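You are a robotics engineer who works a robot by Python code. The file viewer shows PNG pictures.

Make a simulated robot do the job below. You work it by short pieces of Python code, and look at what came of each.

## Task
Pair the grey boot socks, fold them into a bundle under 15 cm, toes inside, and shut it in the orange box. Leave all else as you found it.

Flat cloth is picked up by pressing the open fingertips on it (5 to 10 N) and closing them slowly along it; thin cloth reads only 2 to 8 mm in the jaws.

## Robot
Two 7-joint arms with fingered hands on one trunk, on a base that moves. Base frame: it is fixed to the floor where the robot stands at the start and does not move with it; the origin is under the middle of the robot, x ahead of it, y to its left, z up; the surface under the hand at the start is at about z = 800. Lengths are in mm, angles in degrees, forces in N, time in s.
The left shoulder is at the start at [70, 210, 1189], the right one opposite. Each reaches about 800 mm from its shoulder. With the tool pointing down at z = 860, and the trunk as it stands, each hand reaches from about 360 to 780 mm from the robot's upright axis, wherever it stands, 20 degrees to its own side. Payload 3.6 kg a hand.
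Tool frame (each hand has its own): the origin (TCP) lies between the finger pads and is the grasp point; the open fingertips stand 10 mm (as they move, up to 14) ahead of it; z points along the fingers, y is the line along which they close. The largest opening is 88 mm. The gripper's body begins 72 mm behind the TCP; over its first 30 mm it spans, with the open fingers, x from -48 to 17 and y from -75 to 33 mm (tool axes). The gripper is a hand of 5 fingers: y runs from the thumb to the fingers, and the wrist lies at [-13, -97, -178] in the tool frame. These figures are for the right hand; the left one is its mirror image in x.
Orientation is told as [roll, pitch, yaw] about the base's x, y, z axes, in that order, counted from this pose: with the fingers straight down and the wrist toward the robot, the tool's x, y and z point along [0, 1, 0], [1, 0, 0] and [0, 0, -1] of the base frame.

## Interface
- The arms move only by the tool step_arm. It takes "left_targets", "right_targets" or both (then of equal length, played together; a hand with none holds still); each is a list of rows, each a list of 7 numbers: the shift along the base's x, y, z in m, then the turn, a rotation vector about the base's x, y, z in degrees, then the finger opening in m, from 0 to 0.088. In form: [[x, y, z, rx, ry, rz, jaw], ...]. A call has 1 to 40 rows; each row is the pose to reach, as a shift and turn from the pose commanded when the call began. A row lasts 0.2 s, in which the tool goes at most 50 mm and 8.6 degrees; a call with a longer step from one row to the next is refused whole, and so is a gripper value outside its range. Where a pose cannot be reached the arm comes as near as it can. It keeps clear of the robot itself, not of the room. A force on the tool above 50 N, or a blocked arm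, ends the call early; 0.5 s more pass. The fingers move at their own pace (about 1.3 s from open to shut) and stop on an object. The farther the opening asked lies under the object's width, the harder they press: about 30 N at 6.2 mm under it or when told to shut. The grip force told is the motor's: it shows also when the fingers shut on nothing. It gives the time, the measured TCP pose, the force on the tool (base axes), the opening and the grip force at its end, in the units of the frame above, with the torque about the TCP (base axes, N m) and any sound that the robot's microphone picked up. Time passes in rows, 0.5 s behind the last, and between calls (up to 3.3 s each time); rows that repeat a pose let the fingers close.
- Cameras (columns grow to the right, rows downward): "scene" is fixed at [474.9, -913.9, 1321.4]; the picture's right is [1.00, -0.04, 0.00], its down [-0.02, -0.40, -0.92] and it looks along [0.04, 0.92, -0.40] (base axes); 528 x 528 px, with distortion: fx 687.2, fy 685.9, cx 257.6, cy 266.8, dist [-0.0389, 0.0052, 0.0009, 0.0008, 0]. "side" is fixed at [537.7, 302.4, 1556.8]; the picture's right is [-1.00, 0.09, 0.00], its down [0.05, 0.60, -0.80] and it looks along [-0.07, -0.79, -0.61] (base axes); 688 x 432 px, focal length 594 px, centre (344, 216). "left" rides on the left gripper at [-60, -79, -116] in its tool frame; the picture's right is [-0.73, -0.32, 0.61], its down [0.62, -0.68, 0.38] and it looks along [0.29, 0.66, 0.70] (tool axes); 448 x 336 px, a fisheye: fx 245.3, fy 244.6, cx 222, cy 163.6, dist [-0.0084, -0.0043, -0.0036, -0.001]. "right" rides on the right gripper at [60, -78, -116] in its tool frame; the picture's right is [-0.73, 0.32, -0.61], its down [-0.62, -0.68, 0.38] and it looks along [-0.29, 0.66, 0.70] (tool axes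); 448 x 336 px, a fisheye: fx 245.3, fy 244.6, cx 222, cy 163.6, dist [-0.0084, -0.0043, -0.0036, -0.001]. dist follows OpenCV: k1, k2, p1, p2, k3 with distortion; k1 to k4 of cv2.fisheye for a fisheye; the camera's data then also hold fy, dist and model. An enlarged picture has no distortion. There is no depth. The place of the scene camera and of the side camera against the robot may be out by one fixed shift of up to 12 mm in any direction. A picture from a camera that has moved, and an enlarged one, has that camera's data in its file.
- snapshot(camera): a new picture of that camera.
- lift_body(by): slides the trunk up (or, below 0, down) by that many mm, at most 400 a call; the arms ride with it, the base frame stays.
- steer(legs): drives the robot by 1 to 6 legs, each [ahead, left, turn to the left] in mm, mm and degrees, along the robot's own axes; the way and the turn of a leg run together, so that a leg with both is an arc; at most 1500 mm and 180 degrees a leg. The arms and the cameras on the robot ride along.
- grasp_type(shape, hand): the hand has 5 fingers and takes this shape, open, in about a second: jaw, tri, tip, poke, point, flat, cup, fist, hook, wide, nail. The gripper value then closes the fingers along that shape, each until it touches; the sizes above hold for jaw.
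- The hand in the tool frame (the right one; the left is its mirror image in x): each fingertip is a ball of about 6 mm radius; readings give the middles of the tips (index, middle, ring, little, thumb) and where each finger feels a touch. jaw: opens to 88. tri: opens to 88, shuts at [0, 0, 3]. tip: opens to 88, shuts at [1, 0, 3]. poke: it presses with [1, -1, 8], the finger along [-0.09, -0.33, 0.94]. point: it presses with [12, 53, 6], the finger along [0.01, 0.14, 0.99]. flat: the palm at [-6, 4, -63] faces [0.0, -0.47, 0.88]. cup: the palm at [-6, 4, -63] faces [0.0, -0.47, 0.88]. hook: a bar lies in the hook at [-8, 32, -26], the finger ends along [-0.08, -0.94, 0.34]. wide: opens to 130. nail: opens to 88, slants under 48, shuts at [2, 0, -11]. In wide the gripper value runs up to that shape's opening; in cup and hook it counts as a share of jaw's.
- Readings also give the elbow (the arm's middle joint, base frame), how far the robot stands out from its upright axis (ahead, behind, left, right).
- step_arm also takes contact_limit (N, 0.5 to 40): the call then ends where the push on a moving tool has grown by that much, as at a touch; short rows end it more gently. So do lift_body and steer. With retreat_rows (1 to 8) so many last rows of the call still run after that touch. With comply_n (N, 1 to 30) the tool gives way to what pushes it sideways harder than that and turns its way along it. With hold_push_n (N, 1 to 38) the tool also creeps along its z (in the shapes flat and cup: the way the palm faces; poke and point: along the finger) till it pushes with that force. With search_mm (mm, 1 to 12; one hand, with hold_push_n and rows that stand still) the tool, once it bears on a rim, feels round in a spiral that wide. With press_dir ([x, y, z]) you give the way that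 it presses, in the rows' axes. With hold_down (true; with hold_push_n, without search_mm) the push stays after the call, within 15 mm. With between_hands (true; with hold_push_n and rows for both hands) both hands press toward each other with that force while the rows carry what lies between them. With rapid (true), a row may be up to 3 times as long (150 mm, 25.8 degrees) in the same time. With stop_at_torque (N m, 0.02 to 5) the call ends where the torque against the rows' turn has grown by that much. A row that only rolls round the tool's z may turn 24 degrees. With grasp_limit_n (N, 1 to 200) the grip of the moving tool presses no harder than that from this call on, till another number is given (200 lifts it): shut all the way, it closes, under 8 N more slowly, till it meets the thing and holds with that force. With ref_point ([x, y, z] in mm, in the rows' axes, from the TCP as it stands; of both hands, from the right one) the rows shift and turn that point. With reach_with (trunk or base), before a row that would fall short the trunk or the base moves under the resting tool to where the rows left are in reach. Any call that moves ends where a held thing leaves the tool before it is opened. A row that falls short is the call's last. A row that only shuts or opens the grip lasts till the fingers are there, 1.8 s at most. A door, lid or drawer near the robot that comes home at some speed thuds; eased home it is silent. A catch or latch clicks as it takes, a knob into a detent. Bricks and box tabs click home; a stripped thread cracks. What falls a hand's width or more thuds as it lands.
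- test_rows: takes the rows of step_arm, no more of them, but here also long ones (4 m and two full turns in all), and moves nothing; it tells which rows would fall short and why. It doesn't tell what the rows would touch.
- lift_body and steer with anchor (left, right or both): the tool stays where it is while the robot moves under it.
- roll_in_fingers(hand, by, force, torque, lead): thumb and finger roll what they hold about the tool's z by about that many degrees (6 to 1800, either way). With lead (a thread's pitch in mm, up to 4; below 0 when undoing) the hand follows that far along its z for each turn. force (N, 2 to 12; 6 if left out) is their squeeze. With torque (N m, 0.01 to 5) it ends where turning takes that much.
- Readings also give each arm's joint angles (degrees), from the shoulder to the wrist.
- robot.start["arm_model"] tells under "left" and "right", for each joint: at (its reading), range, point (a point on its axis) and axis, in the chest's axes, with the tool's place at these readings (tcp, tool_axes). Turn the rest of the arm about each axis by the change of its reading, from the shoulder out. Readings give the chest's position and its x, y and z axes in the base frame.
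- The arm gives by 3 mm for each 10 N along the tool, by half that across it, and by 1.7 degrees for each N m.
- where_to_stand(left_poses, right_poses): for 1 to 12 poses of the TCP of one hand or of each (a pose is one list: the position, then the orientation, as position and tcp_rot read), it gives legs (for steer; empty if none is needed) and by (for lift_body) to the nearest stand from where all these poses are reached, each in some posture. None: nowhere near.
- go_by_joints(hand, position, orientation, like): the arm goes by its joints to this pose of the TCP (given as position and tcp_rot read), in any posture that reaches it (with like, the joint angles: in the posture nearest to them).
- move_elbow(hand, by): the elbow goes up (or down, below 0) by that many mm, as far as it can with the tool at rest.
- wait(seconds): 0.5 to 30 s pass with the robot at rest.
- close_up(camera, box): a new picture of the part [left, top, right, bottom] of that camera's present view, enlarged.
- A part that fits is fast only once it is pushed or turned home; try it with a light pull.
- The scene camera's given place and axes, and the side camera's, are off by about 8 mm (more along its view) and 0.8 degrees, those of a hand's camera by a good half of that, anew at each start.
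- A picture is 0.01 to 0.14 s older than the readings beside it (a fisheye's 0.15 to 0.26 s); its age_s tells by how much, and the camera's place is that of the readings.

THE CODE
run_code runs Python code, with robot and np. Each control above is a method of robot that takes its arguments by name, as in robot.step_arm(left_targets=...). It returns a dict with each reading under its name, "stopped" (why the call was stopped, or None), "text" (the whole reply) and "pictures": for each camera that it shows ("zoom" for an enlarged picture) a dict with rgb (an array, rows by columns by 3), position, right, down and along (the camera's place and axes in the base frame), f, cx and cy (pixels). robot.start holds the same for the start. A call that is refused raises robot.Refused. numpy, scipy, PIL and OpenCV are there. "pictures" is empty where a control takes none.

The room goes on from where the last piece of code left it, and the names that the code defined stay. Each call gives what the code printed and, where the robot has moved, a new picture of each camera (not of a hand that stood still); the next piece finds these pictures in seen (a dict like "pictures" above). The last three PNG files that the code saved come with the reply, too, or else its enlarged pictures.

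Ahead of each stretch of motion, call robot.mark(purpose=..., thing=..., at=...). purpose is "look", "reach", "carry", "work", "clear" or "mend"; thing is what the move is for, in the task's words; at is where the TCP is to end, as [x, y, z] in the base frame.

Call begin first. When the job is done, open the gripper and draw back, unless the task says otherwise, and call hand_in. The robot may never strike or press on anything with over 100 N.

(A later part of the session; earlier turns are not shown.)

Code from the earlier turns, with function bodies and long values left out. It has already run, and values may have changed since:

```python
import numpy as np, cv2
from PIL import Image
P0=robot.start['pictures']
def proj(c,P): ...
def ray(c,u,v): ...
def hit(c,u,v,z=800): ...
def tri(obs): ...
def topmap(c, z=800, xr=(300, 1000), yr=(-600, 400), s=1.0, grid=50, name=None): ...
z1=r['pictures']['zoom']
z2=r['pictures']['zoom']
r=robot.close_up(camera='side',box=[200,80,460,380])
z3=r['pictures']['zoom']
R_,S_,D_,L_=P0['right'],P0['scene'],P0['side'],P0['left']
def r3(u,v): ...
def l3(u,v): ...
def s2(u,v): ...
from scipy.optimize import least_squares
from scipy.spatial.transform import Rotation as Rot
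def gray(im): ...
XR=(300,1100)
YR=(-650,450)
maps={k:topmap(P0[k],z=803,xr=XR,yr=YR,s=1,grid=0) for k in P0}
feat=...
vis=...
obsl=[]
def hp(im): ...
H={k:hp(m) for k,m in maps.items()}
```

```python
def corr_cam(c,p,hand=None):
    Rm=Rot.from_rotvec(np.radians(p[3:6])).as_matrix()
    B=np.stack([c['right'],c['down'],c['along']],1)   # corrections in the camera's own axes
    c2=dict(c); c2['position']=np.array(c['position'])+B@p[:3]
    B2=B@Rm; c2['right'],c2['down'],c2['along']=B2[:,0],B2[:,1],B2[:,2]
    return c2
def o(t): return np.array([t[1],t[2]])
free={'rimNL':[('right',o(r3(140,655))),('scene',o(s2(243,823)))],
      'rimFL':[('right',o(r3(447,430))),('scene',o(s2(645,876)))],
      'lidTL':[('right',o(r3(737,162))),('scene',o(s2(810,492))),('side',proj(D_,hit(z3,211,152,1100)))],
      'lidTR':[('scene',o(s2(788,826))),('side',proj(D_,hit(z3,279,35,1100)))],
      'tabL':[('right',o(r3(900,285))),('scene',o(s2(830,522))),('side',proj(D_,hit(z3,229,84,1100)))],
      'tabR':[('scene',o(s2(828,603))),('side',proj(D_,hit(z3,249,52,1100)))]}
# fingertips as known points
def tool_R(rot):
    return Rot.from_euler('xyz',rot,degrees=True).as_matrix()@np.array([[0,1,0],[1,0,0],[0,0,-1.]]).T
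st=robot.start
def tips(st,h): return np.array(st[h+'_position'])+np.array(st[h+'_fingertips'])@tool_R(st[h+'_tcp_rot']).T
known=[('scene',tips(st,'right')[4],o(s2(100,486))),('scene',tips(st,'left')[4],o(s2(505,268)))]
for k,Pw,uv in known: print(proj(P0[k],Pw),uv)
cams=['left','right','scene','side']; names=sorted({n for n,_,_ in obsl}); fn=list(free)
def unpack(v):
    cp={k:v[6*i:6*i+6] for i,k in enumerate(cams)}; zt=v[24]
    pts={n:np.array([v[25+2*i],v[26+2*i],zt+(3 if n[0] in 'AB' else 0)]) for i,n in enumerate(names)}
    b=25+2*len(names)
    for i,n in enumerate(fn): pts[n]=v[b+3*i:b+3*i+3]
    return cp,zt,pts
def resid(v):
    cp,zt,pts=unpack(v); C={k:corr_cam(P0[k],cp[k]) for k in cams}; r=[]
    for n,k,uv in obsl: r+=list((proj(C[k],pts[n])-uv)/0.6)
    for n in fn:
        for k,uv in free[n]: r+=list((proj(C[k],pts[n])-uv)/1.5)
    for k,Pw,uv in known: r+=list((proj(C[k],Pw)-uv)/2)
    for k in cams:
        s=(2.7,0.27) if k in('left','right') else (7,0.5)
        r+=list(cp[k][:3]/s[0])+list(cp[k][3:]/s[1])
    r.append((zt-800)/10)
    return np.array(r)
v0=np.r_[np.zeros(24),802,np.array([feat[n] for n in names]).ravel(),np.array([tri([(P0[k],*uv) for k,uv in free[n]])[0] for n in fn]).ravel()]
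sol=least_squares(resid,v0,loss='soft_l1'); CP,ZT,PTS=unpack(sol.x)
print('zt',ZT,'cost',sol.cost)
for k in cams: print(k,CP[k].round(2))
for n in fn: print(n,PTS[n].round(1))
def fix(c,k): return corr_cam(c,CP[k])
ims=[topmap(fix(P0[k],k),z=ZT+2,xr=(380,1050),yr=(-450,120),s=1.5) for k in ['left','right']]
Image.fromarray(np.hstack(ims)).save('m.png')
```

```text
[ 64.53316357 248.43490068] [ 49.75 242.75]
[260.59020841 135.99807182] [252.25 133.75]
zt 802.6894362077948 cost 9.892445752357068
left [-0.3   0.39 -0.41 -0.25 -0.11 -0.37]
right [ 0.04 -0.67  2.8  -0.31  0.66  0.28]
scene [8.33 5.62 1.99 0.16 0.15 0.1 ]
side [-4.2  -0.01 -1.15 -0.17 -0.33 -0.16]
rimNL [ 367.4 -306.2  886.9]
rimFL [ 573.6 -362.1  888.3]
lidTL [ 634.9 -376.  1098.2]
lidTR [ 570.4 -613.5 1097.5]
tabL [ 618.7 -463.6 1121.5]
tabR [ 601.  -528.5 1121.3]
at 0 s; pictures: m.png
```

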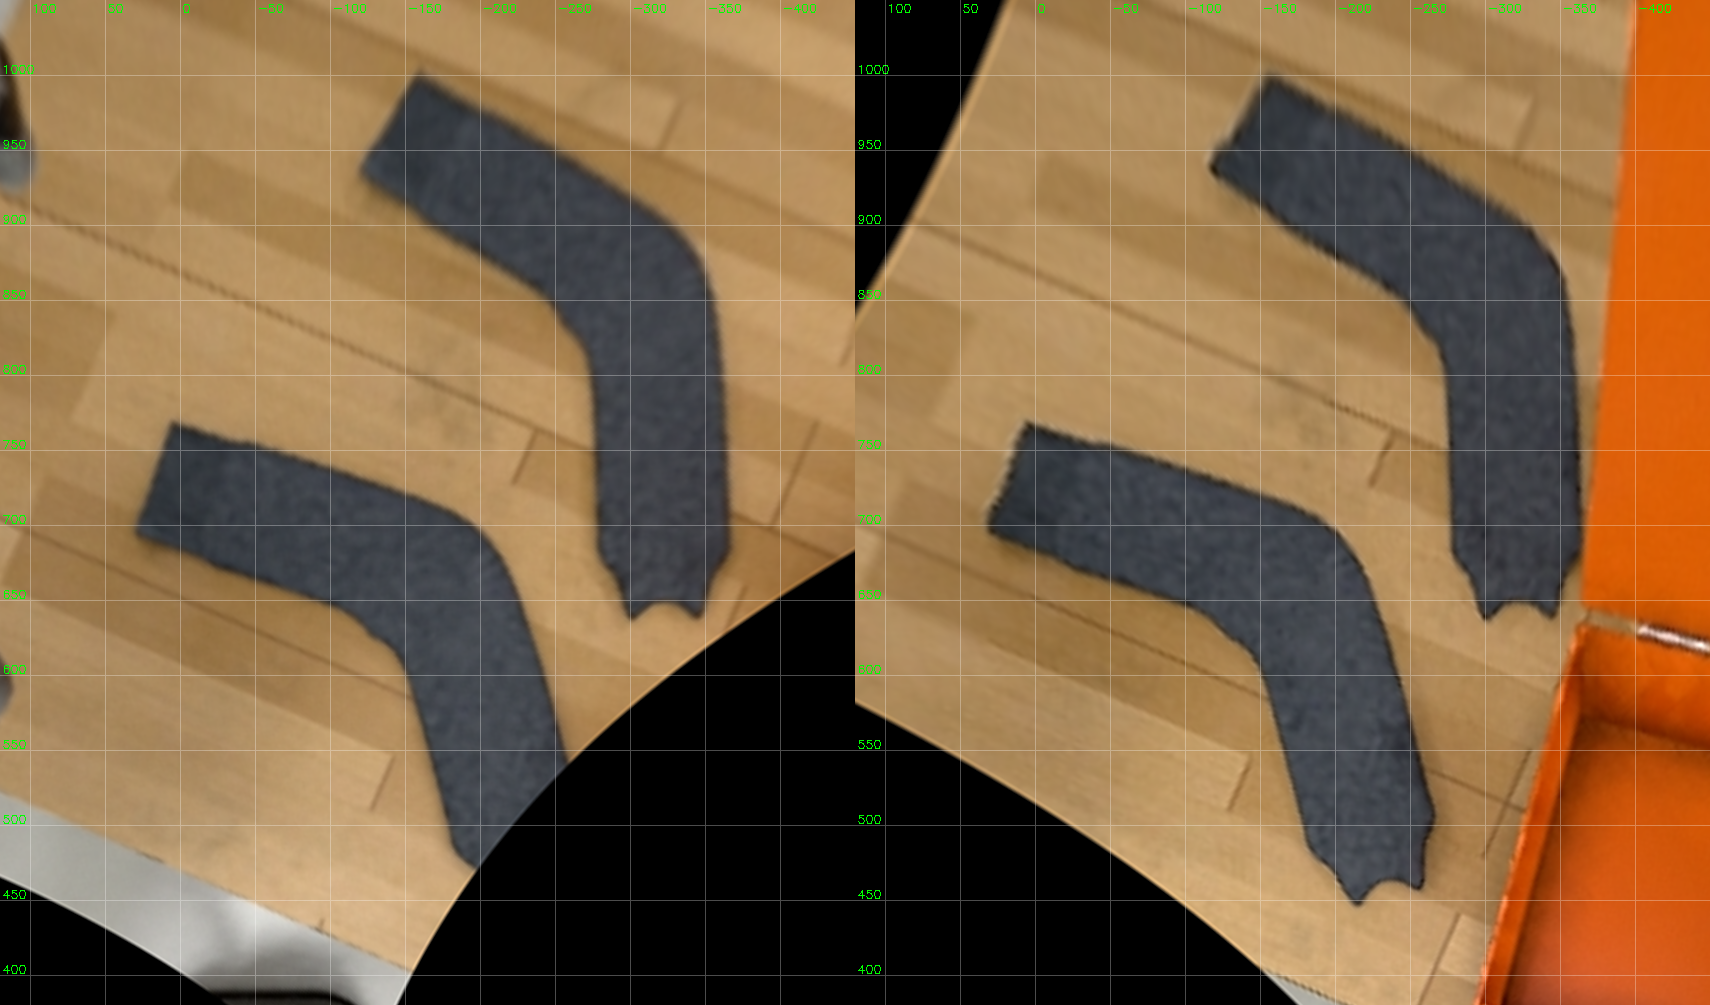

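```python
LB=[945,-177,808,0,0,-32]; RB=[705,-322,808,0,0,-40]
LA=[717,-25,812,0,0,-19]; RA=[517,-220,812,0,0,-27]
for lp,rp in [([LB],[RB]),([LB,LA],[RB,RA]),([LA],[RA]),([LB,LA],[RB,RA,[440,-455,850,0,0,-15]])]:
    try:
        r=robot.where_to_stand(left_poses=lp,right_poses=rp); print(r['text'])
    except robot.Refused as e: print('ref',e)
r=robot.test_rows(left_targets=[[0.148,-0.006,-0.305,0,0,-19,0.05]],right_targets=[[0.121,0.192,-0.31,0,0,-27,0.05]]); print(r)
print(hit(fix(D_,'side'),489,180,802), hit(fix(D_,'side'),197,128,802))
r=robot.close_up(camera='side',box=[430,0,688,432])
```

```text
legs: [[375.0, -75.0, 0.0], [0.0, 0.0, -15.0]]
by: 0.0
legs: [[300.0, -75.0, 0.0], [0.0, 0.0, -30.0]]
by: 0.0
legs: [[150.0, -75.0, 0.0]]
by: 0.0
legs: [[450.0, -75.0, 0.0], [0.0, 0.0, -15.0]]
by: 100.0
{'stopped': None, 'text': 'left hand would fall short: row 1 (row 1: the arm is stretched; short by 30.0 mm and 2.0 degrees; the last pose is in reach with the trunk moved by -100.0 mm; with reach_with the robot looks for a place from which the rows are in reach)\nleft fingertips at the last pose, as now bent (base frame): [[760.0, -44.0, 811.0], [765.0, -31.0, 810.0], [770.0, -17.0, 813.0], [772.0, -5.0, 829.0], [668.0, -7.0, 812.0]]\nright fingertips at the last pose, as now bent (base frame): [[561.0, -236.0, 810.0], [555.0, -249.0, 809.0], [549.0, -262.0, 812.0], [541.0, -272.0, 828.0], [470.0, -196.0, 811.0]]', 'left hand would fall short': 'row 1 (row 1: the arm is stretched; short by 30.0 mm and 2.0 degrees; the last pose is in reach with the trunk moved by -100.0 mm; with reach_with the robot looks for a place from which the rows are in reach)', 'left fingertips at the last pose, as now bent (base frame)': [[760.0, -44.0, 811.0], [765.0, -31.0, 810.0], [770.0, -17.0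, 813.0], [772.0, -5.0, 829.0], [668.0, -7.0, 812.0]], 'right fingertips at the last pose, as now bent (base frame)': [[561.0, -236.0, 810.0], [555.0, -249.0, 809.0], [549.0, -262.0, 812.0], [541.0, -272.0, 828.0], [470.0, -196.0, 811.0]], 'pictures': {}}
[ 125.85204658 -788.10975966  802.        ] [  815.92934752 -1086.18133225   802.        ]
at 0 s; pictures: scene, side, 010_zoom.png
```

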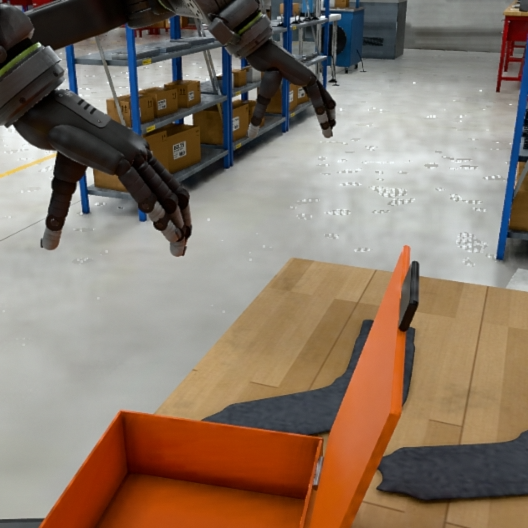

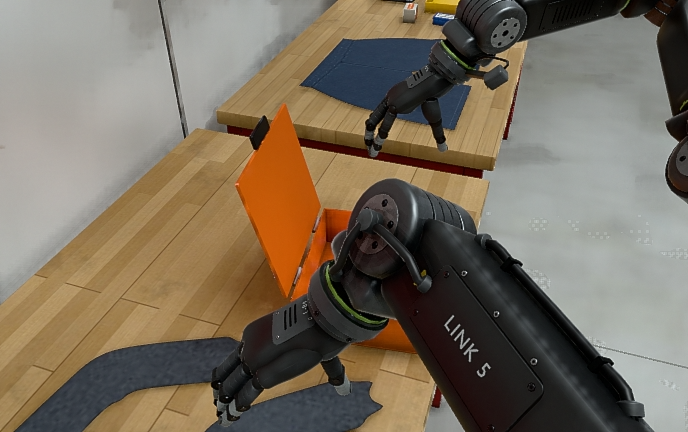

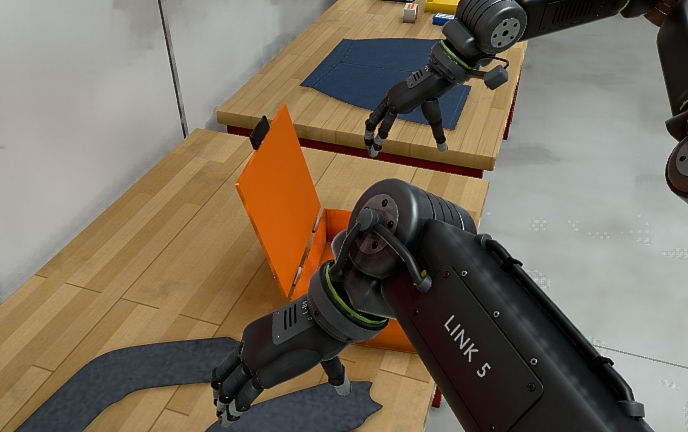

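```python
ims=[topmap(fix(P0[k],k),z=z,xr=(0,450),yr=(-400,300),s=1.0) for z in (150,300) for k in ['left','right']]
Image.fromarray(np.vstack([np.hstack(ims[:2]),np.hstack(ims[2:])])).save('m.png')
a=robot.close_up(camera='scene',box=[440,0,528,100])['pictures']['zoom']
b=robot.close_up(camera='side',box=[400,300,560,432])['pictures']['zoom']
c=robot.close_up(camera='side',box=[400,60,600,220])['pictures']['zoom']
Image.fromarray(a['rgb']).save('a.png'); Image.fromarray(np.vstack([b['rgb'],c['rgb']])).save('b.png')
```

```text
at 0 s; pictures: m.png, a.png, b.png
```

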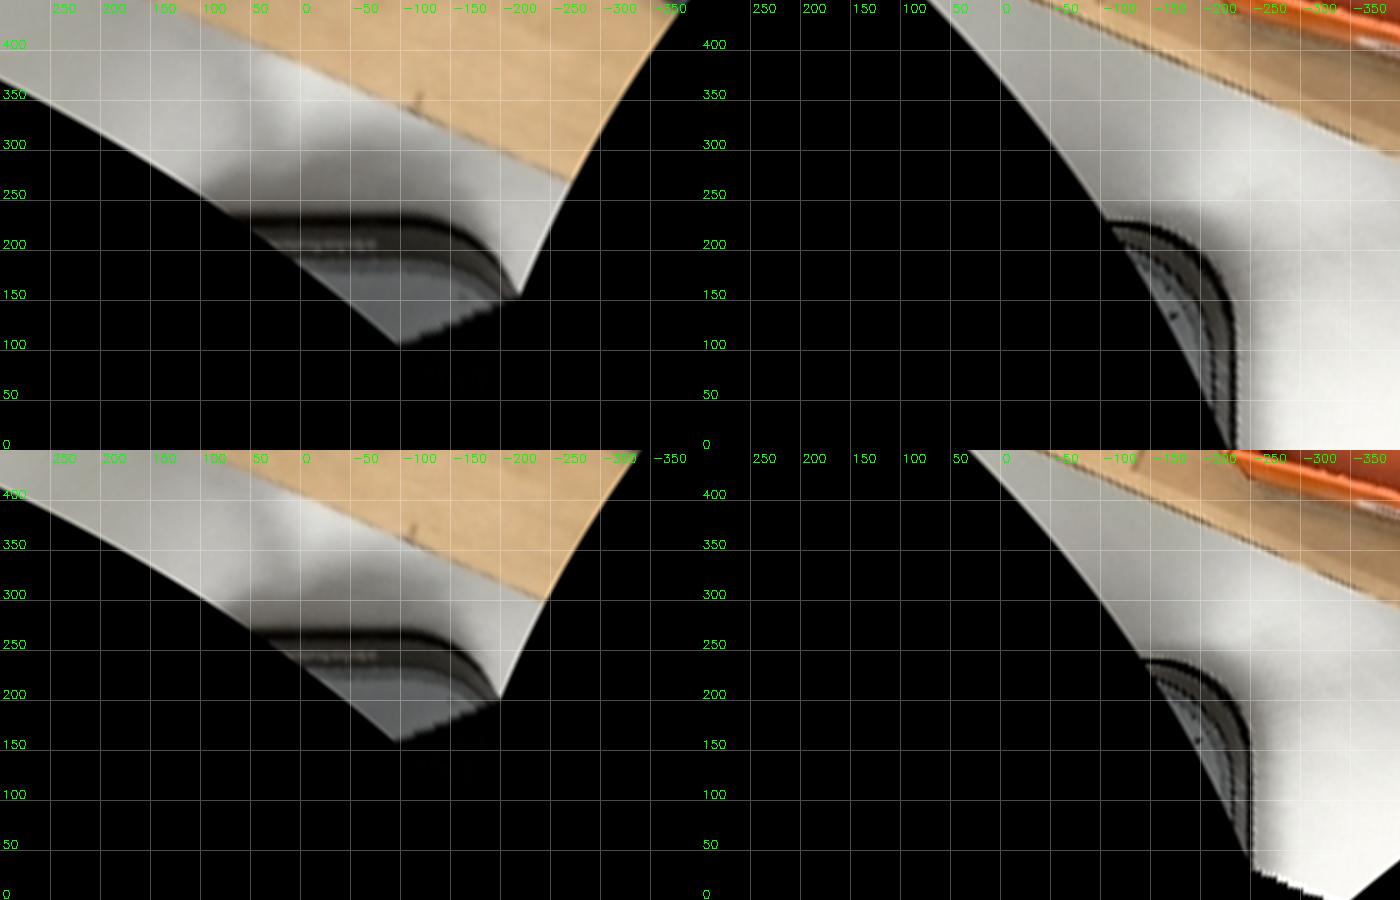

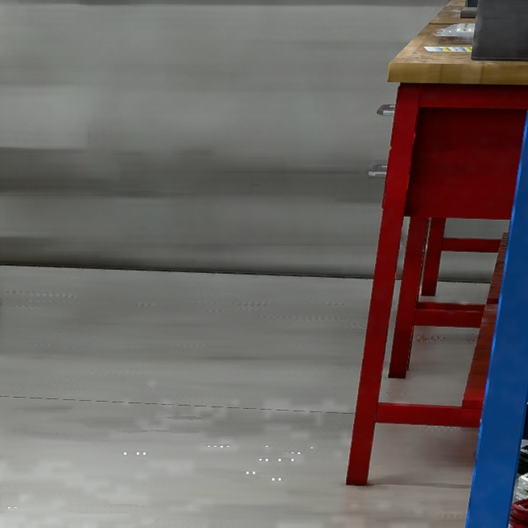

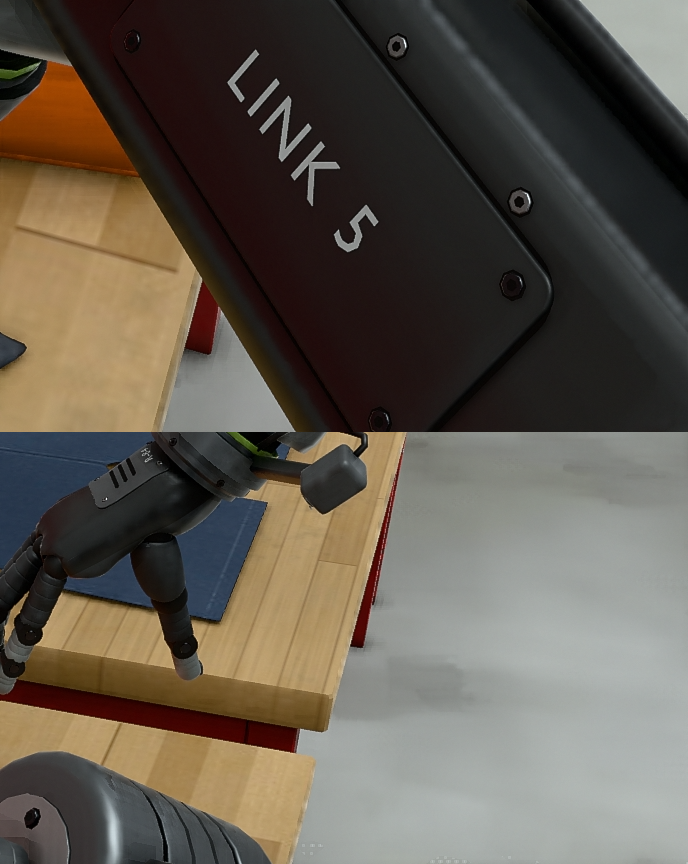

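```python
AM=robot.start['arm_model']
def fk(h,q):
    m=AM[h]; R=np.eye(3); t=np.zeros(3); pts=[]
    for i in range(7):
        p=np.array(m['point'][i]); a=np.array(m['axis'][i]); a=a/np.linalg.norm(a)
        pts.append(R@p+t)
        Ri=Rot.from_rotvec(a*np.radians(q[i]-m['at'][i])).as_matrix()
        t=t+R@(p-Ri@p); R=R@Ri
    return R@np.array(m['tcp'])+t, R@np.array(m['tool_axes']).T, np.array(pts)
def Rz(a): return Rot.from_euler('z',a,degrees=True).as_matrix()
def ik(h,pose,stand,q0,wq=0.02):
    # stand: x,y,heading,chest z
    Rc=Rz(stand[2]); c=np.array([stand[0],stand[1],stand[3]])+Rc@np.array([6,-1.5,0])
    p=Rc.T@(np.array(pose[:3])-c); Rt=Rc.T@tool_R(pose[3:6]); rg=np.array(AM[h]['range'])
    def f(q):
        pp,RR,_=fk(h,q)
        return np.r_[pp-p,np.degrees(Rot.from_matrix(RR@Rt.T).as_rotvec())*3,wq*(q-q0)]
    s=least_squares(f,np.clip(q0,rg[:,0]+1.1,rg[:,1]-1.1),bounds=(rg[:,0]+1,rg[:,1]-1),xtol=1e-5,ftol=1e-5)
    e=f(s.x); pts=fk(h,s.x)[2]@Rc.T+c
    return s.x,np.linalg.norm(e[:3]),np.linalg.norm(e[3:6])/3,pts
HL=np.array([577,-363,890.]); TL=PTS['lidTL']; TR=PTS['lidTR']; 
ev=(TR-TL); ev[2]=0; WID=np.linalg.norm(ev); ev/=WID; eu=np.array([-ev[1],ev[0],0]); print(ev,eu,WID,np.degrees(np.arctan2(eu[1],eu[0])))
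LID=np.array([HL+a*(TL-HL)+b*WID*ev for a in np.linspace(0,1.03,15) for b in np.linspace(0,1,15)])
def segd(P,a,b):
    d=b-a; t=np.clip((P-a)@d/(d@d),0,1); return np.linalg.norm(P-a-t[:,None]*d,axis=1).min()
def clear(h,pose,pts):
    Rt=tool_R(pose[3:6]); p=np.array(pose[:3]); s=1 if h=='right' else -1
    T=lambda v:p+Rt@(np.array(v)*[s,1,1])
    return dict(up=segd(LID,pts[1],pts[3])-60,fore=segd(LID,pts[3],pts[5])-55,wrist=segd(LID,pts[5],T([-13,-55,-120]))-50,hand=min(segd(LID,T([-13,-55,-120]),T([-14,20,-60]))-38,segd(LID,T([-36,20,-60]),T([-36,48,-16]))-12),cam=segd(LID,T([60,-78,-116]),T([60,-80,-130]))-25)
U=np.array([np.cos(np.radians(-23.7)),np.sin(np.radians(-23.7))]); V=np.array([-U[1],U[0]])
qL0=np.array(st['left_joint angles']); qR0=np.array(st['right_joint angles'])
for u,v,hd,cz in [(190,120,-35,1089),(190,160,-40,1089),(200,100,-30,1089),(180,200,-45,1089),(200,160,-40,1139),(160,200,-50,1109),(210,60,-30,1089)]:
    xy=u*U+v*V; sd=[xy[0],xy[1],hd,cz]; print(u,v,np.round(sd))
    for h,ps,q in [('left',[LB,LA],qL0),('right',[RB,RA],qR0)]:
        for p in ps:
            q,e1,e2,pts=ik(h,p,sd,q); print('  ',h,q.round(),round(e1,1),round(e2,1),pts[3].round(),{k:int(x) for k,x in clear(h,p,pts).items()} if h=='right' else '')
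```

```text
[-0.2621112  -0.96503768  0.        ] [ 0.96503768 -0.2621112   0.        ] 246.04408104397143 -15.195369948791306
190 120 [ 222.   34.  -35. 1089.]
   left [  84.   31. -101.   57.   69.  -45.   41.] 0.0 0.0 [ 706.  117. 1056.] 
   left [  79.   66. -101.  134.   35.  -79.   94.] 0.0 0.0 [ 678.  299. 1056.] 
   right [ 69.  17. -80.  85.  35. -80.  73.] 0.0 0.0 [ 358. -395.  987.] {'up': 161, 'fore': 25, 'wrist': 43, 'hand': 57, 'cam': 142}
   right [  95.   27. -118.  135.   38.  -80.  112.] 0.0 0.0 [ 329. -439. 1103.] {'up': 209, 'fore': 179, 'wrist': 148, 'hand': 94, 'cam': 231}
190 160 [ 238.   70.  -40. 1089.]
   left [  86.   35. -103.   62.   66.  -46.   50.] 0.0 0.0 [ 732.  132. 1062.] 
   left [  93.   63. -117.  136.   36.  -80.  106.] 0.0 0.0 [ 723.  279. 1085.] 
   right [ 63.  14. -71.  81.  30. -79.  62.] 0.0 0.0 [ 343. -350.  962.] {'up': 180, 'fore': 34, 'wrist': 43, 'hand': 57, 'cam': 142}
   right [  85.   34. -108.  134.   35.  -80.   97.] 0.0 0.0 [ 268. -425. 1058.] {'up': 257, 'fore': 190, 'wrist': 148, 'hand': 94, 'cam': 231}
200 100 [ 223.   11.  -30. 1089.]
   left [  84.   26. -100.   54.   71.  -45.   37.] 0.0 0.0 [ 695.  110. 1052.] 
   left [ 78.  63. -99. 133.  35. -77.  91.] 0.0 0.0 [ 661.  303. 1051.] 
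   right [ 75.  23. -89.  92.  39. -80.  84.] 0.0 0.0 [ 380. -431. 1015.] {'up': 139, 'fore': 17, 'wrist': 43, 'hand': 57, 'cam': 142}
   right [ 103.   23. -126.  139.   40.  -80.  125.] 0.0 0.0 [ 383. -436. 1137.] {'up': 169, 'fore': 165, 'wrist': 148, 'hand': 94, 'cam': 231}
180 200 [ 245.  111.  -45. 1089.]
   left [  86.   37. -104.   62.   65.  -47.   53.] 0.0 0.0 [ 745.  138. 1063.] 
   left [ 101.   59. -126.  135.   39.  -80.  114.] 0.0 0.0 [ 749.  258. 1108.] 
   right [ 66.   9. -71.  72.  33. -73.  56.] 0.0 0.0 [ 333. -307.  972.] {'up': 203, 'fore': 40, 'wrist': 43, 'hand': 57, 'cam': 142}
   right [ 70.  38. -91. 129.  34. -80.  77.] 0.0 0.0 [ 204. -379. 1001.] {'up': 312, 'fore': 193, 'wrist': 148, 'hand': 94, 'cam': 231}
200 160 [ 247.   66.  -40. 1139.]
   left [  81.   34. -106.   61.   62.  -42.   54.] 0.0 0.0 [ 738.  125. 1091.] 
   left [  78.   62. -111.  133.   26.  -80.  107.] 0.0 0.0 [ 729.  273. 1094.] 
   right [ 57.  13. -70.  80.  24. -75.  63.] 0.0 0.0 [ 340. -344.  982.] {'up': 190, 'fore': 35, 'wrist': 43, 'hand': 57, 'cam': 142}
   right [  75.   35. -108.  131.   24.  -80.   96.] 0.0 0.0 [ 267. -423. 1060.] {'up': 259, 'fore': 190, 'wrist': 148, 'hand': 94, 'cam': 231}
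160 200 [ 227.  119.  -50. 1109.]
   left [  83.   42. -104.   59.   66.  -44.   51.] 0.0 0.0 [ 734.  129. 1074.] 
   left [  90.   68. -118.  133.   33.  -80.  109.] 0.0 0.0 [ 735.  270. 1096.] 
   right [ 68.  -3. -74.  54.  35. -64.  50.] 0.0 0.0 [ 331. -262. 1002.] {'up': 226, 'fore': 44, 'wrist': 43, 'hand': 57, 'cam': 142}
   right [ 59.  29. -81. 119.  30. -80.  65.] 0.0 0.0 [ 176. -339.  969.] {'up': 341, 'fore': 193, 'wrist': 148, 'hand': 94, 'cam': 231}
210 60 [ 216.  -29.  -30. 1089.]
   left [  84.   33. -101.   60.   71.  -44.   37.] 0.0 0.0 [ 691.  106. 1056.] 
   left [  79.   72. -100.  135.   34.  -72.   87.] 0.0 0.0 [ 629.  303. 1060.] 
   right [ 80.  17. -96.  91.  43. -80.  91.] 0.0 0.0 [ 399. -452. 1035.] {'up': 122, 'fore': 11, 'wrist': 43, 'hand': 57, 'cam': 142}
   right [ 105.   11. -126.  136.   45.  -80.  134.] 0.0 0.0 [ 416. -429. 1155.] {'up': 145, 'fore': 150, 'wrist': 148, 'hand': 94, 'cam': 231}
at 0 s; pictures: none, as the robot has not moved
```

```python
RB=[712,-322,808,0,0,-50]; RA=[524,-219,812,0,0,-37]
posesL={'LB':LB,'LA':LA,'cuff':[728,6,808,0,0,-109],'cuffup':[700,-80,930,0,0,-109],'cufflay':[650,-170,830,0,0,-115]}
posesR={'RB':RB,'RA':RA,'toe':[465,-233,808,0,0,14],'toeup':[600,-190,980,0,0,30],'toelay':[700,-70,820,0,0,45],'bundle':[680,-120,808,0,0,-19],'box':[445,-455,830,0,0,-40],'boxup':[445,-455,980,0,0,-40]}
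for sd in [(245,130,-42,1139),(245,130,-42,1189),(225,140,-45,1139),(215,130,-45,1109),(190,150,-45,1189)]:
    print(sd, 'u',round(np.dot(sd[:2],U)),'v',round(np.dot(sd[:2],V)))
    for h,ps,q in [('left',posesL,qL0),('right',posesR,np.array([60,50,-90,100,50,-60,60.]))]:
        for n,p in ps.items():
            q_,e1,e2,pts=ik(h,p,sd,q); print('  ',n,q_.round(),round(e1,1),round(e2,1),pts[3].round(),min(int(x) for k,x in clear(h,p,pts).items()) if h=='right' else '')
```

```text
(245, 130, -42, 1139) u 172 v 218
   LB [  79.   24. -102.   44.   67.  -42.   47.] 0.0 0.0 [ 718.  118. 1077.] 
   LA [  85.   51. -116.  126.   32.  -80.  113.] 0.0 0.0 [ 746.  260. 1107.] 
   cuff [ 72.  70. -97. 110.  99. -38. -39.] 0.0 0.0 [ 719.  360. 1094.] 
   cuffup [ 84.  59. -88. 112.  96. -52. -17.] 0.0 0.0 [ 741.  300. 1120.] 
   cufflay [ 75.  39. -94.  98.  87. -43. -18.] 0.0 0.0 [ 738.  196. 1070.] 
   RB [ 71.  11. -88.  65.  38. -66.  73.] 0.0 0.0 [ 355. -292. 1042.] 53
   RA [ 68.  39. -97. 124.  26. -80.  89.] 0.0 0.0 [ 222. -360. 1040.] 92
   toe [ 66.  60. -95. 125.  53. -41.  19.] 0.0 0.0 [ 112. -371. 1066.] 114
   toeup [ 78.  33. -72. 107.  84. -66.  -1.] 0.0 0.0 [ 260. -362. 1093.] 113
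   toelay [ 65.   5. -82.  76.  77. -54. -21.] 0.0 0.0 [ 371. -260. 1013.] 135
   bundle [ 66.   9. -91.  93.  32. -71.  69.] 0.0 0.0 [ 354. -279. 1016.] 167
   box [ 66.  66. -85. 106.  47. -50.  52.] 0.0 0.0 [  82. -368. 1082.] 53
   boxup [ 80.  69. -75. 111.  65. -68.  43.] 0.0 0.0 [  74. -371. 1124.] 88
(245, 130, -42, 1189) u 172 v 218
   LB [  72.   18. -100.   32.   69.  -36.   41.] 0.0 0.0 [ 697.   95. 1094.] 
   LA [  76.   49. -115.  120.   25.  -77.  115.] 0.0 0.0 [ 741.  253. 1124.] 
   cuff [ 64.  66. -96. 104.  98. -33. -43.] 0.0 0.0 [ 720.  348. 1120.] 
   cuffup [ 80.  58. -93. 110.  93. -46. -19.] 0.0 0.0 [ 741.  296. 1156.] 
   cufflay [ 71.  36. -96.  93.  86. -38. -21.] 0.0 0.0 [ 731.  189. 1098.] 
   RB [ 67.   8. -90.  57.  35. -60.  74.] 0.0 0.0 [ 360. -275. 1069.] 56
   RA [ 54.  38. -90. 118.  17. -78.  84.] 0.0 0.0 [ 204. -339. 1037.] 92
   toe [  64.   57. -100.  119.   46.  -34.   22.] 0.0 0.0 [ 124. -368. 1100.] 114
   toeup [ 74.  34. -77. 107.  80. -61.  -2.] 0.0 0.0 [ 254. -361. 1125.] 113
   toelay [ 60.   3. -84.  70.  76. -50. -26.] 0.0 0.0 [ 368. -246. 1041.] 142
   bundle [ 61.   8. -93.  87.  27. -65.  69.] 0.0 0.0 [ 349. -266. 1040.] 176
   box [ 61.  63. -87. 101.  41. -45.  56.] 0.0 0.0 [  92. -366. 1113.] 53
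   boxup [ 75.  69. -78. 111.  59. -62.  46.] 0.0 0.0 [  72. -369. 1161.] 88
(225, 140, -45, 1139) u 150 v 219
   LB [ 77.  24. -99.  36.  71. -41.  39.] 0.0 0.0 [ 696.  105. 1071.] 
   LA [  83.   55. -113.  124.   32.  -78.  110.] 0.0 0.0 [ 730.  268. 1105.] 
   cuff [ 71.  72. -96. 107. 103. -38. -43.] 0.0 0.0 [ 706.  357. 1096.] 
   cuffup [ 83.  62. -87. 109.  98. -53. -21.] 0.0 0.0 [ 727.  300. 1120.] 
   cufflay [ 73.  42. -91.  95.  90. -44. -22.] 0.0 0.0 [ 723.  198. 1068.] 
   RB [ 72.   0. -89.  49.  42. -60.  67.] 0.0 0.0 [ 354. -249. 1048.] 59
   RA [ 62.  33. -89. 117.  27. -80.  80.] 0.0 0.0 [ 197. -333. 1013.] 92
   toe [ 68.  53. -94. 118.  59. -41.  14.] 0.0 0.0 [ 105. -357. 1060.] 114
   toeup [ 78.  26. -71.  98.  85. -68.  -6.] 0.0 0.0 [ 252. -338. 1090.] 113
   toelay [ 64.  -4. -78.  64.  79. -57. -31.] 0.0 0.0 [ 358. -222. 1013.] 150
   bundle [ 67.   3. -91.  84.  35. -66.  65.] 0.0 0.0 [ 337. -253. 1021.] 181
   box [ 68.  58. -85.  98.  49. -51.  49.] 0.0 0.0 [  81. -357. 1072.] 53
   boxup [ 81.  60. -76. 104.  64. -69.  41.] 0.0 0.0 [  75. -363. 1121.] 88
(215, 130, -45, 1109) u 145 v 205
   LB [ 80.  27. -98.  40.  72. -44.  38.] 0.0 0.0 [ 696.  110. 1058.] 
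   LA [  87.   60. -112.  126.   36.  -79.  106.] 0.0 0.0 [ 719.  279. 1090.] 
   cuff [ 75.  75. -96. 108. 106. -42. -45.] 0.0 0.0 [ 692.  359. 1079.] 
   cuffup [ 85.  64. -84. 109. 102. -57. -23.] 0.0 0.0 [ 715.  299. 1098.] 
   cufflay [ 75.  45. -88.  98.  92. -48. -22.] 0.0 0.0 [ 717.  202. 1049.] 
   RB [ 75.  -1. -88.  50.  44. -64.  66.] 0.0 0.0 [ 351. -257. 1032.] 58
   RA [ 74.  31. -96. 118.  34. -80.  87.] 0.0 0.0 [ 213. -352. 1029.] 92
   toe [ 70.  51. -91. 121.  61. -46.  16.] 0.0 0.0 [ 104. -369. 1036.] 114
   toeup [ 81.  23. -70.  96.  86. -71.  -5.] 0.0 0.0 [ 258. -343. 1074.] 113
   toelay [ 67.  -6. -77.  63.  79. -59. -28.] 0.0 0.0 [ 359. -227.  998.] 147
   bundle [ 71.   1. -90.  84.  38. -69.  65.] 0.0 0.0 [ 340. -259. 1009.] 178
   box [ 71.  57. -83. 101.  51. -56.  49.] 0.0 0.0 [  75. -370. 1051.] 53
   boxup [ 85.  58. -75. 104.  66. -73.  42.] 0.0 0.0 [  77. -376. 1101.] 88
(190, 150, -45, 1189) u 114 v 214
   LB [ 68.  13. -76.  11.  62. -31.  21.] 21.5 5.0 [ 622.   72. 1084.] 
   LA [  77.   53. -113.  111.   29.  -69.  108.] 0.0 0.0 [ 693.  266. 1133.] 
   cuff [ 57.  65. -83.  92. 107. -40. -55.] 0.0 0.0 [ 672.  341. 1106.] 
   cuffup [ 75.  58. -85.  99.  99. -51. -31.] 0.0 0.0 [ 692.  293. 1144.] 
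   cufflay [ 65.  38. -85.  81.  93. -45. -36.] 0.0 0.0 [ 674.  195. 1081.] 
   RB [ 67. -17. -79.  11.  37. -42.  52.] 11.0 2.8 [ 364. -154. 1085.] 57
   RA [ 59.  27. -90. 103.  23. -72.  78.] 0.0 0.0 [ 185. -305. 1042.] 92
   toe [ 66.  44. -98. 105.  59. -35.  12.] 0.0 0.0 [ 110. -341. 1090.] 114
   toeup [ 74.  21. -74.  87.  83. -63. -13.] 0.0 0.0 [ 239. -312. 1117.] 113
   toelay [ 61. -17. -71.  35.  80. -55. -51.] 0.1 0.0 [ 354. -149. 1058.] 167
   bundle [ 64.  -4. -93.  66.  35. -56.  60.] 0.0 0.0 [ 321. -208. 1056.] 200
   box [ 65.  48. -87.  85.  47. -45.  49.] 0.0 0.0 [  90. -345. 1098.] 53
   boxup [ 78.  54. -80.  96.  59. -62.  42.] 0.0 0.0 [  74. -356. 1153.] 88
at 0 s; pictures: none, as the robot has not moved
```

```python
def show(r,keys=('position','tcp_rot','wrist_force','opening','gripper_force','joint angles','elbow')):
    print('t',r.get('time'),'stopped',r.get('stopped'))
    for h in ('left','right'):
        if h+'_position' in r: print(' ',h,{k:r.get(h+'_'+k) for k in keys})
    for k in r:
        if 'sound' in k or 'short' in k or 'touch' in k or 'mean' in k: print('  ',k,r[k])
robot.mark(purpose='reach',thing='far grey boot sock',at=[662,-273,1118])
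last=robot.steer(legs=[[199,210,-42]])
print(last['text'])
```

```text
time: 2.7
left_position: [667.8, -271.1, 1116.7]
left_tcp_rot: [0.1, 0.2, -41.7]
left_wrist_force: [0.1, -0.7, -0.2]
left_ft_torque: [0.05, 0.01, 0.01]
left_opening: 87.6
left_gripper_force: 0.2
left_shape: jaw
left_fingertips: [[-5.1, 48.2, 2.3], [9.3, 50.3, 2.5], [22.6, 50.0, -0.2], [35.6, 47.8, -15.7], [0.4, -50.4, 0.8]]
left_joint angles: [108.2, 15.9, -94.1, 89.6, 71.8, -80.9, 75.8]
left_elbow: [700.8, 80.4, 1284.0]
right_position: [277.7, -447.9, 1120.0]
right_tcp_rot: [0.1, 0.3, -41.8]
right_wrist_force: [0.1, -0.8, 0.7]
right_ft_torque: [0.0, -0.03, -0.01]
right_opening: 87.8
right_gripper_force: 0.0
right_shape: jaw
right_fingertips: [[4.9, 49.0, 1.9], [-8.4, 50.0, 3.3], [-23.1, 49.6, 0.5], [-36.1, 47.9, -14.9], [0.1, -49.5, 1.6]]
right_joint angles: [35.8, 119.0, -29.3, 124.6, 101.0, -49.9, 23.2]
right_elbow: [-61.0, -247.4, 1313.2]
trunk travel left (down, up): [-725.0, 215.0]
robot x, y, heading: [255.5, 119.3, -41.8]
stands out: [633.0, 267.0, 326.0, 559.0]
chest position: [257.0, 118.9, 1189.4]
chest axes: [[0.7459, -0.666, -0.0027], [0.666, 0.7459, 0.0011], [0.0013, -0.0027, 1.0]]
at 3 s; pictures: scene, right, left, side
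```

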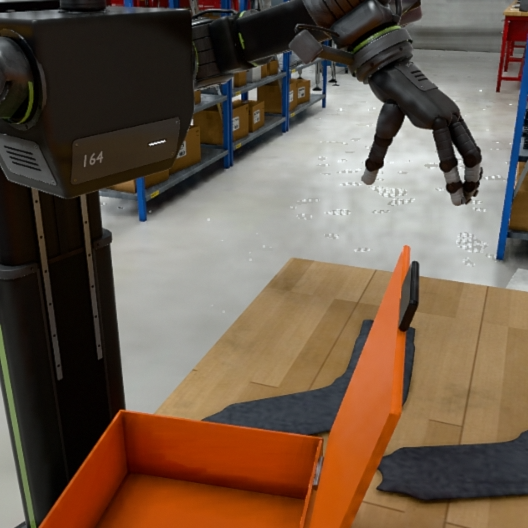

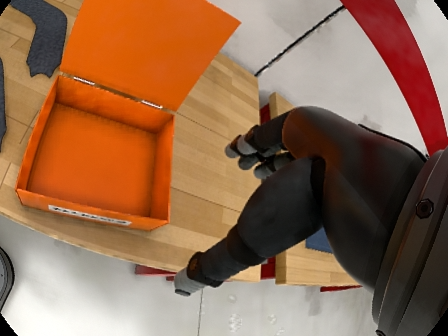

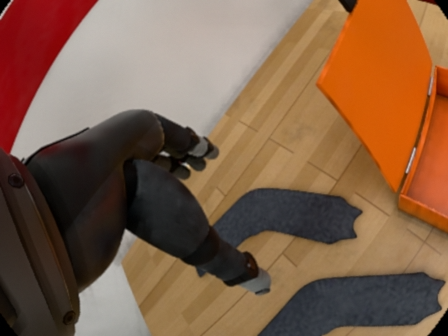

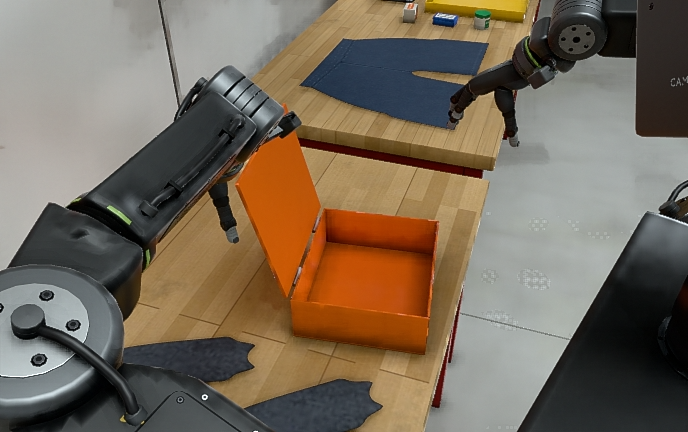

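```python
P1=dict(seen)
z=robot.close_up(camera='right',box=[40,170,150,260])['pictures']['zoom']
Image.fromarray(z['rgb']).save('a.png')
ims=[topmap(fix(P1[k],k),z=804,xr=(380,1050),yr=(-450,120),s=1.3) for k in ['left','right']]
Image.fromarray(np.hstack(ims)).save('m.png')
topmap(fix(P1['right'],'right'),z=888,xr=(250,700),yr=(-700,-250),s=1.8,name='b.png')
from scipy.spatial.transform import Slerp
from scipy.interpolate import CubicSpline, PchipInterpolator
def Rof(p): return Rot.from_euler('xyz',p[3:6],degrees=True)
CMD={h:np.r_[last[h+'_position'],last[h+'_tcp_rot'],88.] for h in ('left','right')}
def path(h,wps,n=None,vmax=42,wmax=7.5,ease=True,start=None):
    # smooth path through waypoints [x,y,z,roll,pitch,yaw,jaw(mm)] from the commanded pose
    W=np.array([CMD[h] if start is None else start]+[list(w) for w in wps],float)
    d=np.maximum(np.linalg.norm(np.diff(W[:,:3],axis=0),axis=1)/vmax,[np.degrees((Rof(b)*Rof(a).inv()).magnitude())/wmax for a,b in zip(W[:-1],W[1:])])
    s=np.r_[0,np.cumsum(np.maximum(d,1e-3))]; f=PchipInterpolator(s,W)
    auto=n is None
    if auto: n=int(np.ceil(s[-1]*(1.25 if ease else 1)))+1
    while True:
        t=np.linspace(0,1,n+1)
        if ease: t=0.5*t+0.5*(0.5-0.5*np.cos(np.pi*t))
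        Q=f(t*s[-1])
        ok=np.linalg.norm(np.diff(Q[:,:3],axis=0),axis=1).max()<49 and max(np.degrees((Rof(b)*Rof(a).inv()).magnitude()) for a,b in zip(Q[:-1],Q[1:]))<8.4
        if ok or not auto: return Q[1:]
        n+=1
def rows(h,Q):
    c=CMD[h]
    return [list((q[:3]-c[:3])/1000)+list(np.degrees((Rof(q)*Rof(c).inv()).as_rotvec()))+[float(np.clip(q[6],0,130))/1000] for q in np.array(Q,float)]
def test(L=None,R=None):
    kw={}
    if L is not None: kw['left_targets']=rows('left',L)
    if R is not None: kw['right_targets']=rows('right',R)
    print(robot.test_rows(**kw)['text'])
def go(L=None,R=None,quiet=False,**kw):
    global last
    if L is not None: kw['left_targets']=rows('left',L)
    if R is not None: kw['right_targets']=rows('right',R)
    last=robot.step_arm(**kw)
    special=last['stopped'] or any(k in kw for k in ('hold_push_n','comply_n'))
    for h,Q in (('left',L),('right',R)):
        if Q is not None:
            CMD[h]=np.array(Q[-1],float)
            if special: CMD[h][:3]=last[h+'_position']
    if not quiet: show(last)
    return last
Lp=path('left',[[800,-205,1060,0,0,-38,72],[925,-178,900,0,0,-33,62],[945,-177,835,0,0,-32,60]],n=22)
Rp=path('right',[[400,-330,1080,0,0,-45,80],[560,-240,1000,0,0,-50,68],[690,-280,895,0,0,-50,60],[712,-322,835,0,0,-50,60]],n=22)
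test(Lp,Rp)
sd=(255.5,119.3,-41.8,1189.4)
q=np.array(last['right_joint angles'])
for p in Rp:
    q,e1,e2,pts=ik('right',p,sd,q); print(p.round(),q.round(),round(e1,1),pts[3].round(),{k:int(x) for k,x in clear('right',p,pts).items()})
```

```text
right hand would fall short: row 13, 14, 15, 16, 17, 18, 19, 20, 21, 22 (row 13: joint 1, 2 at its end (1 is at the shoulder); short by 31.0 mm and 0.0 degrees; another posture of the arm reaches the last pose; with reach_with the robot looks for a place from which the rows are in reach)
left fingertips at the last pose, as now bent (base frame): [[983.0, -205.0, 834.0], [992.0, -194.0, 833.0], [999.0, -182.0, 836.0], [1004.0, -170.0, 852.0], [902.0, -148.0, 835.0]]
right fingertips at the last pose, as now bent (base frame): [[746.0, -356.0, 835.0], [736.0, -366.0, 834.0], [725.0, -375.0, 837.0], [714.0, -381.0, 853.0], [678.0, -283.0, 836.0]]
[ 288. -436. 1118.    0.    0.  -42.   87.] [ 34. 119. -28. 128.  98. -49.  28.] 0.0 [ -54. -254. 1318.] {'up': 492, 'fore': 399, 'wrist': 348, 'hand': 278, 'cam': 360}
[ 301. -421. 1114.    0.    0.  -42.   87.] [ 32. 119. -24. 131.  95. -50.  34.] 0.0 [ -50. -258. 1321.] {'up': 492, 'fore': 390, 'wrist': 339, 'hand': 270, 'cam': 350}
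[ 316. -405. 1110.    0.    0.  -43.   86.] [ 28. 118. -20. 134.  92. -51.  41.] 0.0 [ -42. -266. 1322.] {'up': 492, 'fore': 379, 'wrist': 328, 'hand': 259, 'cam': 339}
[ 333. -388. 1104.    0.    0.  -43.   85.] [ 21. 117. -13. 137.  87. -52.  50.] 0.0 [ -31. -277. 1325.] {'up': 492, 'fore': 365, 'wrist': 315, 'hand': 246, 'cam': 325}
[ 352. -369. 1098.    0.    0.  -44.   83.] [ 12. 118.  -4. 139.  84. -52.  59.] 0.0 [ -12. -287. 1336.] {'up': 492, 'fore': 350, 'wrist': 299, 'hand': 231, 'cam': 310}
[ 374. -351. 1090.    0.    0.  -44.   82.] [  1. 122.   6. 141.  80. -50.  69.] 0.0 [  17. -295. 1357.] {'up': 492, 'fore': 332, 'wrist': 282, 'hand': 214, 'cam': 294}
[ 397. -332. 1081.    0.    0.  -45.   80.] [ -9. 128.  14. 142.  76. -49.  81.] 0.0 [  54. -301. 1378.] {'up': 492, 'fore': 312, 'wrist': 262, 'hand': 195, 'cam': 278}
[ 423. -313. 1071.    0.    0.  -46.   78.] [-18. 134.  22. 142.  72. -49.  92.] 0.0 [  98. -305. 1394.] {'up': 492, 'fore': 292, 'wrist': 240, 'hand': 173, 'cam': 264}
[ 451. -292. 1059.    0.    0.  -47.   76.] [-25. 142.  29. 141.  70. -50. 103.] 0.0 [ 149. -306. 1405.] {'up': 484, 'fore': 272, 'wrist': 220, 'hand': 151, 'cam': 251}
[ 480. -271. 1045.    0.    0.  -48.   74.] [-36. 146.  39. 139.  68. -56. 110.] 0.0 [ 194. -317. 1393.] {'up': 459, 'fore': 254, 'wrist': 202, 'hand': 128, 'cam': 242}
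[ 509. -254. 1029.    0.    0.  -49.   72.] [-51. 146.  53. 134.  66. -68. 111.] 0.0 [ 231. -345. 1346.] {'up': 406, 'fore': 237, 'wrist': 186, 'hand': 105, 'cam': 235}
[ 539. -243. 1013.    0.    0.  -50.   69.] [-65. 146.  64. 130.  62. -76. 109.] 3.2 [ 256. -364. 1293.] {'up': 355, 'fore': 220, 'wrist': 171, 'hand': 86, 'cam': 229}
[ 567. -240.  996.    0.    0.  -50.   68.] [-65. 146.  61. 127.  59. -68. 108.] 16.9 [ 256. -364. 1291.] {'up': 355, 'fore': 199, 'wrist': 153, 'hand': 67, 'cam': 219}
[ 597. -244.  977.    0.    0.  -50.   65.] [-65. 146.  57. 123.  57. -59. 108.] 32.5 [ 255. -365. 1290.] {'up': 354, 'fore': 175, 'wrist': 133, 'hand': 54, 'cam': 207}
[ 626. -250.  957.    0.    0.  -50.   63.] [-65. 146.  53. 120.  54. -51. 108.] 50.9 [ 255. -366. 1288.] {'up': 354, 'fore': 154, 'wrist': 113, 'hand': 52, 'cam': 196}
[ 652. -259.  937.    0.    0.  -50.   62.] [-65. 146.  50. 117.  51. -44. 109.] 71.1 [ 254. -367. 1287.] {'up': 353, 'fore': 137, 'wrist': 97, 'hand': 60, 'cam': 188}
[ 673. -269.  917.    0.    0.  -50.   60.] [-65. 146.  47. 114.  49. -39. 110.] 90.9 [ 254. -367. 1285.] {'up': 353, 'fore': 126, 'wrist': 80, 'hand': 66, 'cam': 183}
[ 688. -278.  898.    0.    0.  -50.   60.] [-65. 146.  45. 113.  46. -36. 111.] 108.1 [ 253. -368. 1284.] {'up': 353, 'fore': 118, 'wrist': 67, 'hand': 72, 'cam': 178}
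[ 697. -288.  881.    0.    0.  -50.   60.] [-65. 146.  43. 111.  44. -33. 113.] 122.5 [ 253. -368. 1284.] {'up': 353, 'fore': 114, 'wrist': 54, 'hand': 74, 'cam': 174}
[ 704. -300.  863.    0.    0.  -50.   60.] [-65. 146.  41. 110.  42. -31. 114.] 135.3 [ 252. -368. 1283.] {'up': 353, 'fore': 110, 'wrist': 41, 'hand': 73, 'cam': 167}
[ 709. -312.  848.    0.    0.  -50.   60.] [-65. 146.  39. 109.  40. -29. 115.] 146.3 [ 252. -369. 1282.] {'up': 353, 'fore': 107, 'wrist': 29, 'hand': 70, 'cam': 161}
[ 712. -322.  835.    0.    0.  -50.   60.] [-65. 146.  38. 108.  39. -28. 117.] 155.4 [ 251. -369. 1282.] {'up': 353, 'fore': 106, 'wrist': 18, 'hand': 67, 'cam': 155}
at 3 s; pictures: scene, side, a.png, m.png, b.png
```

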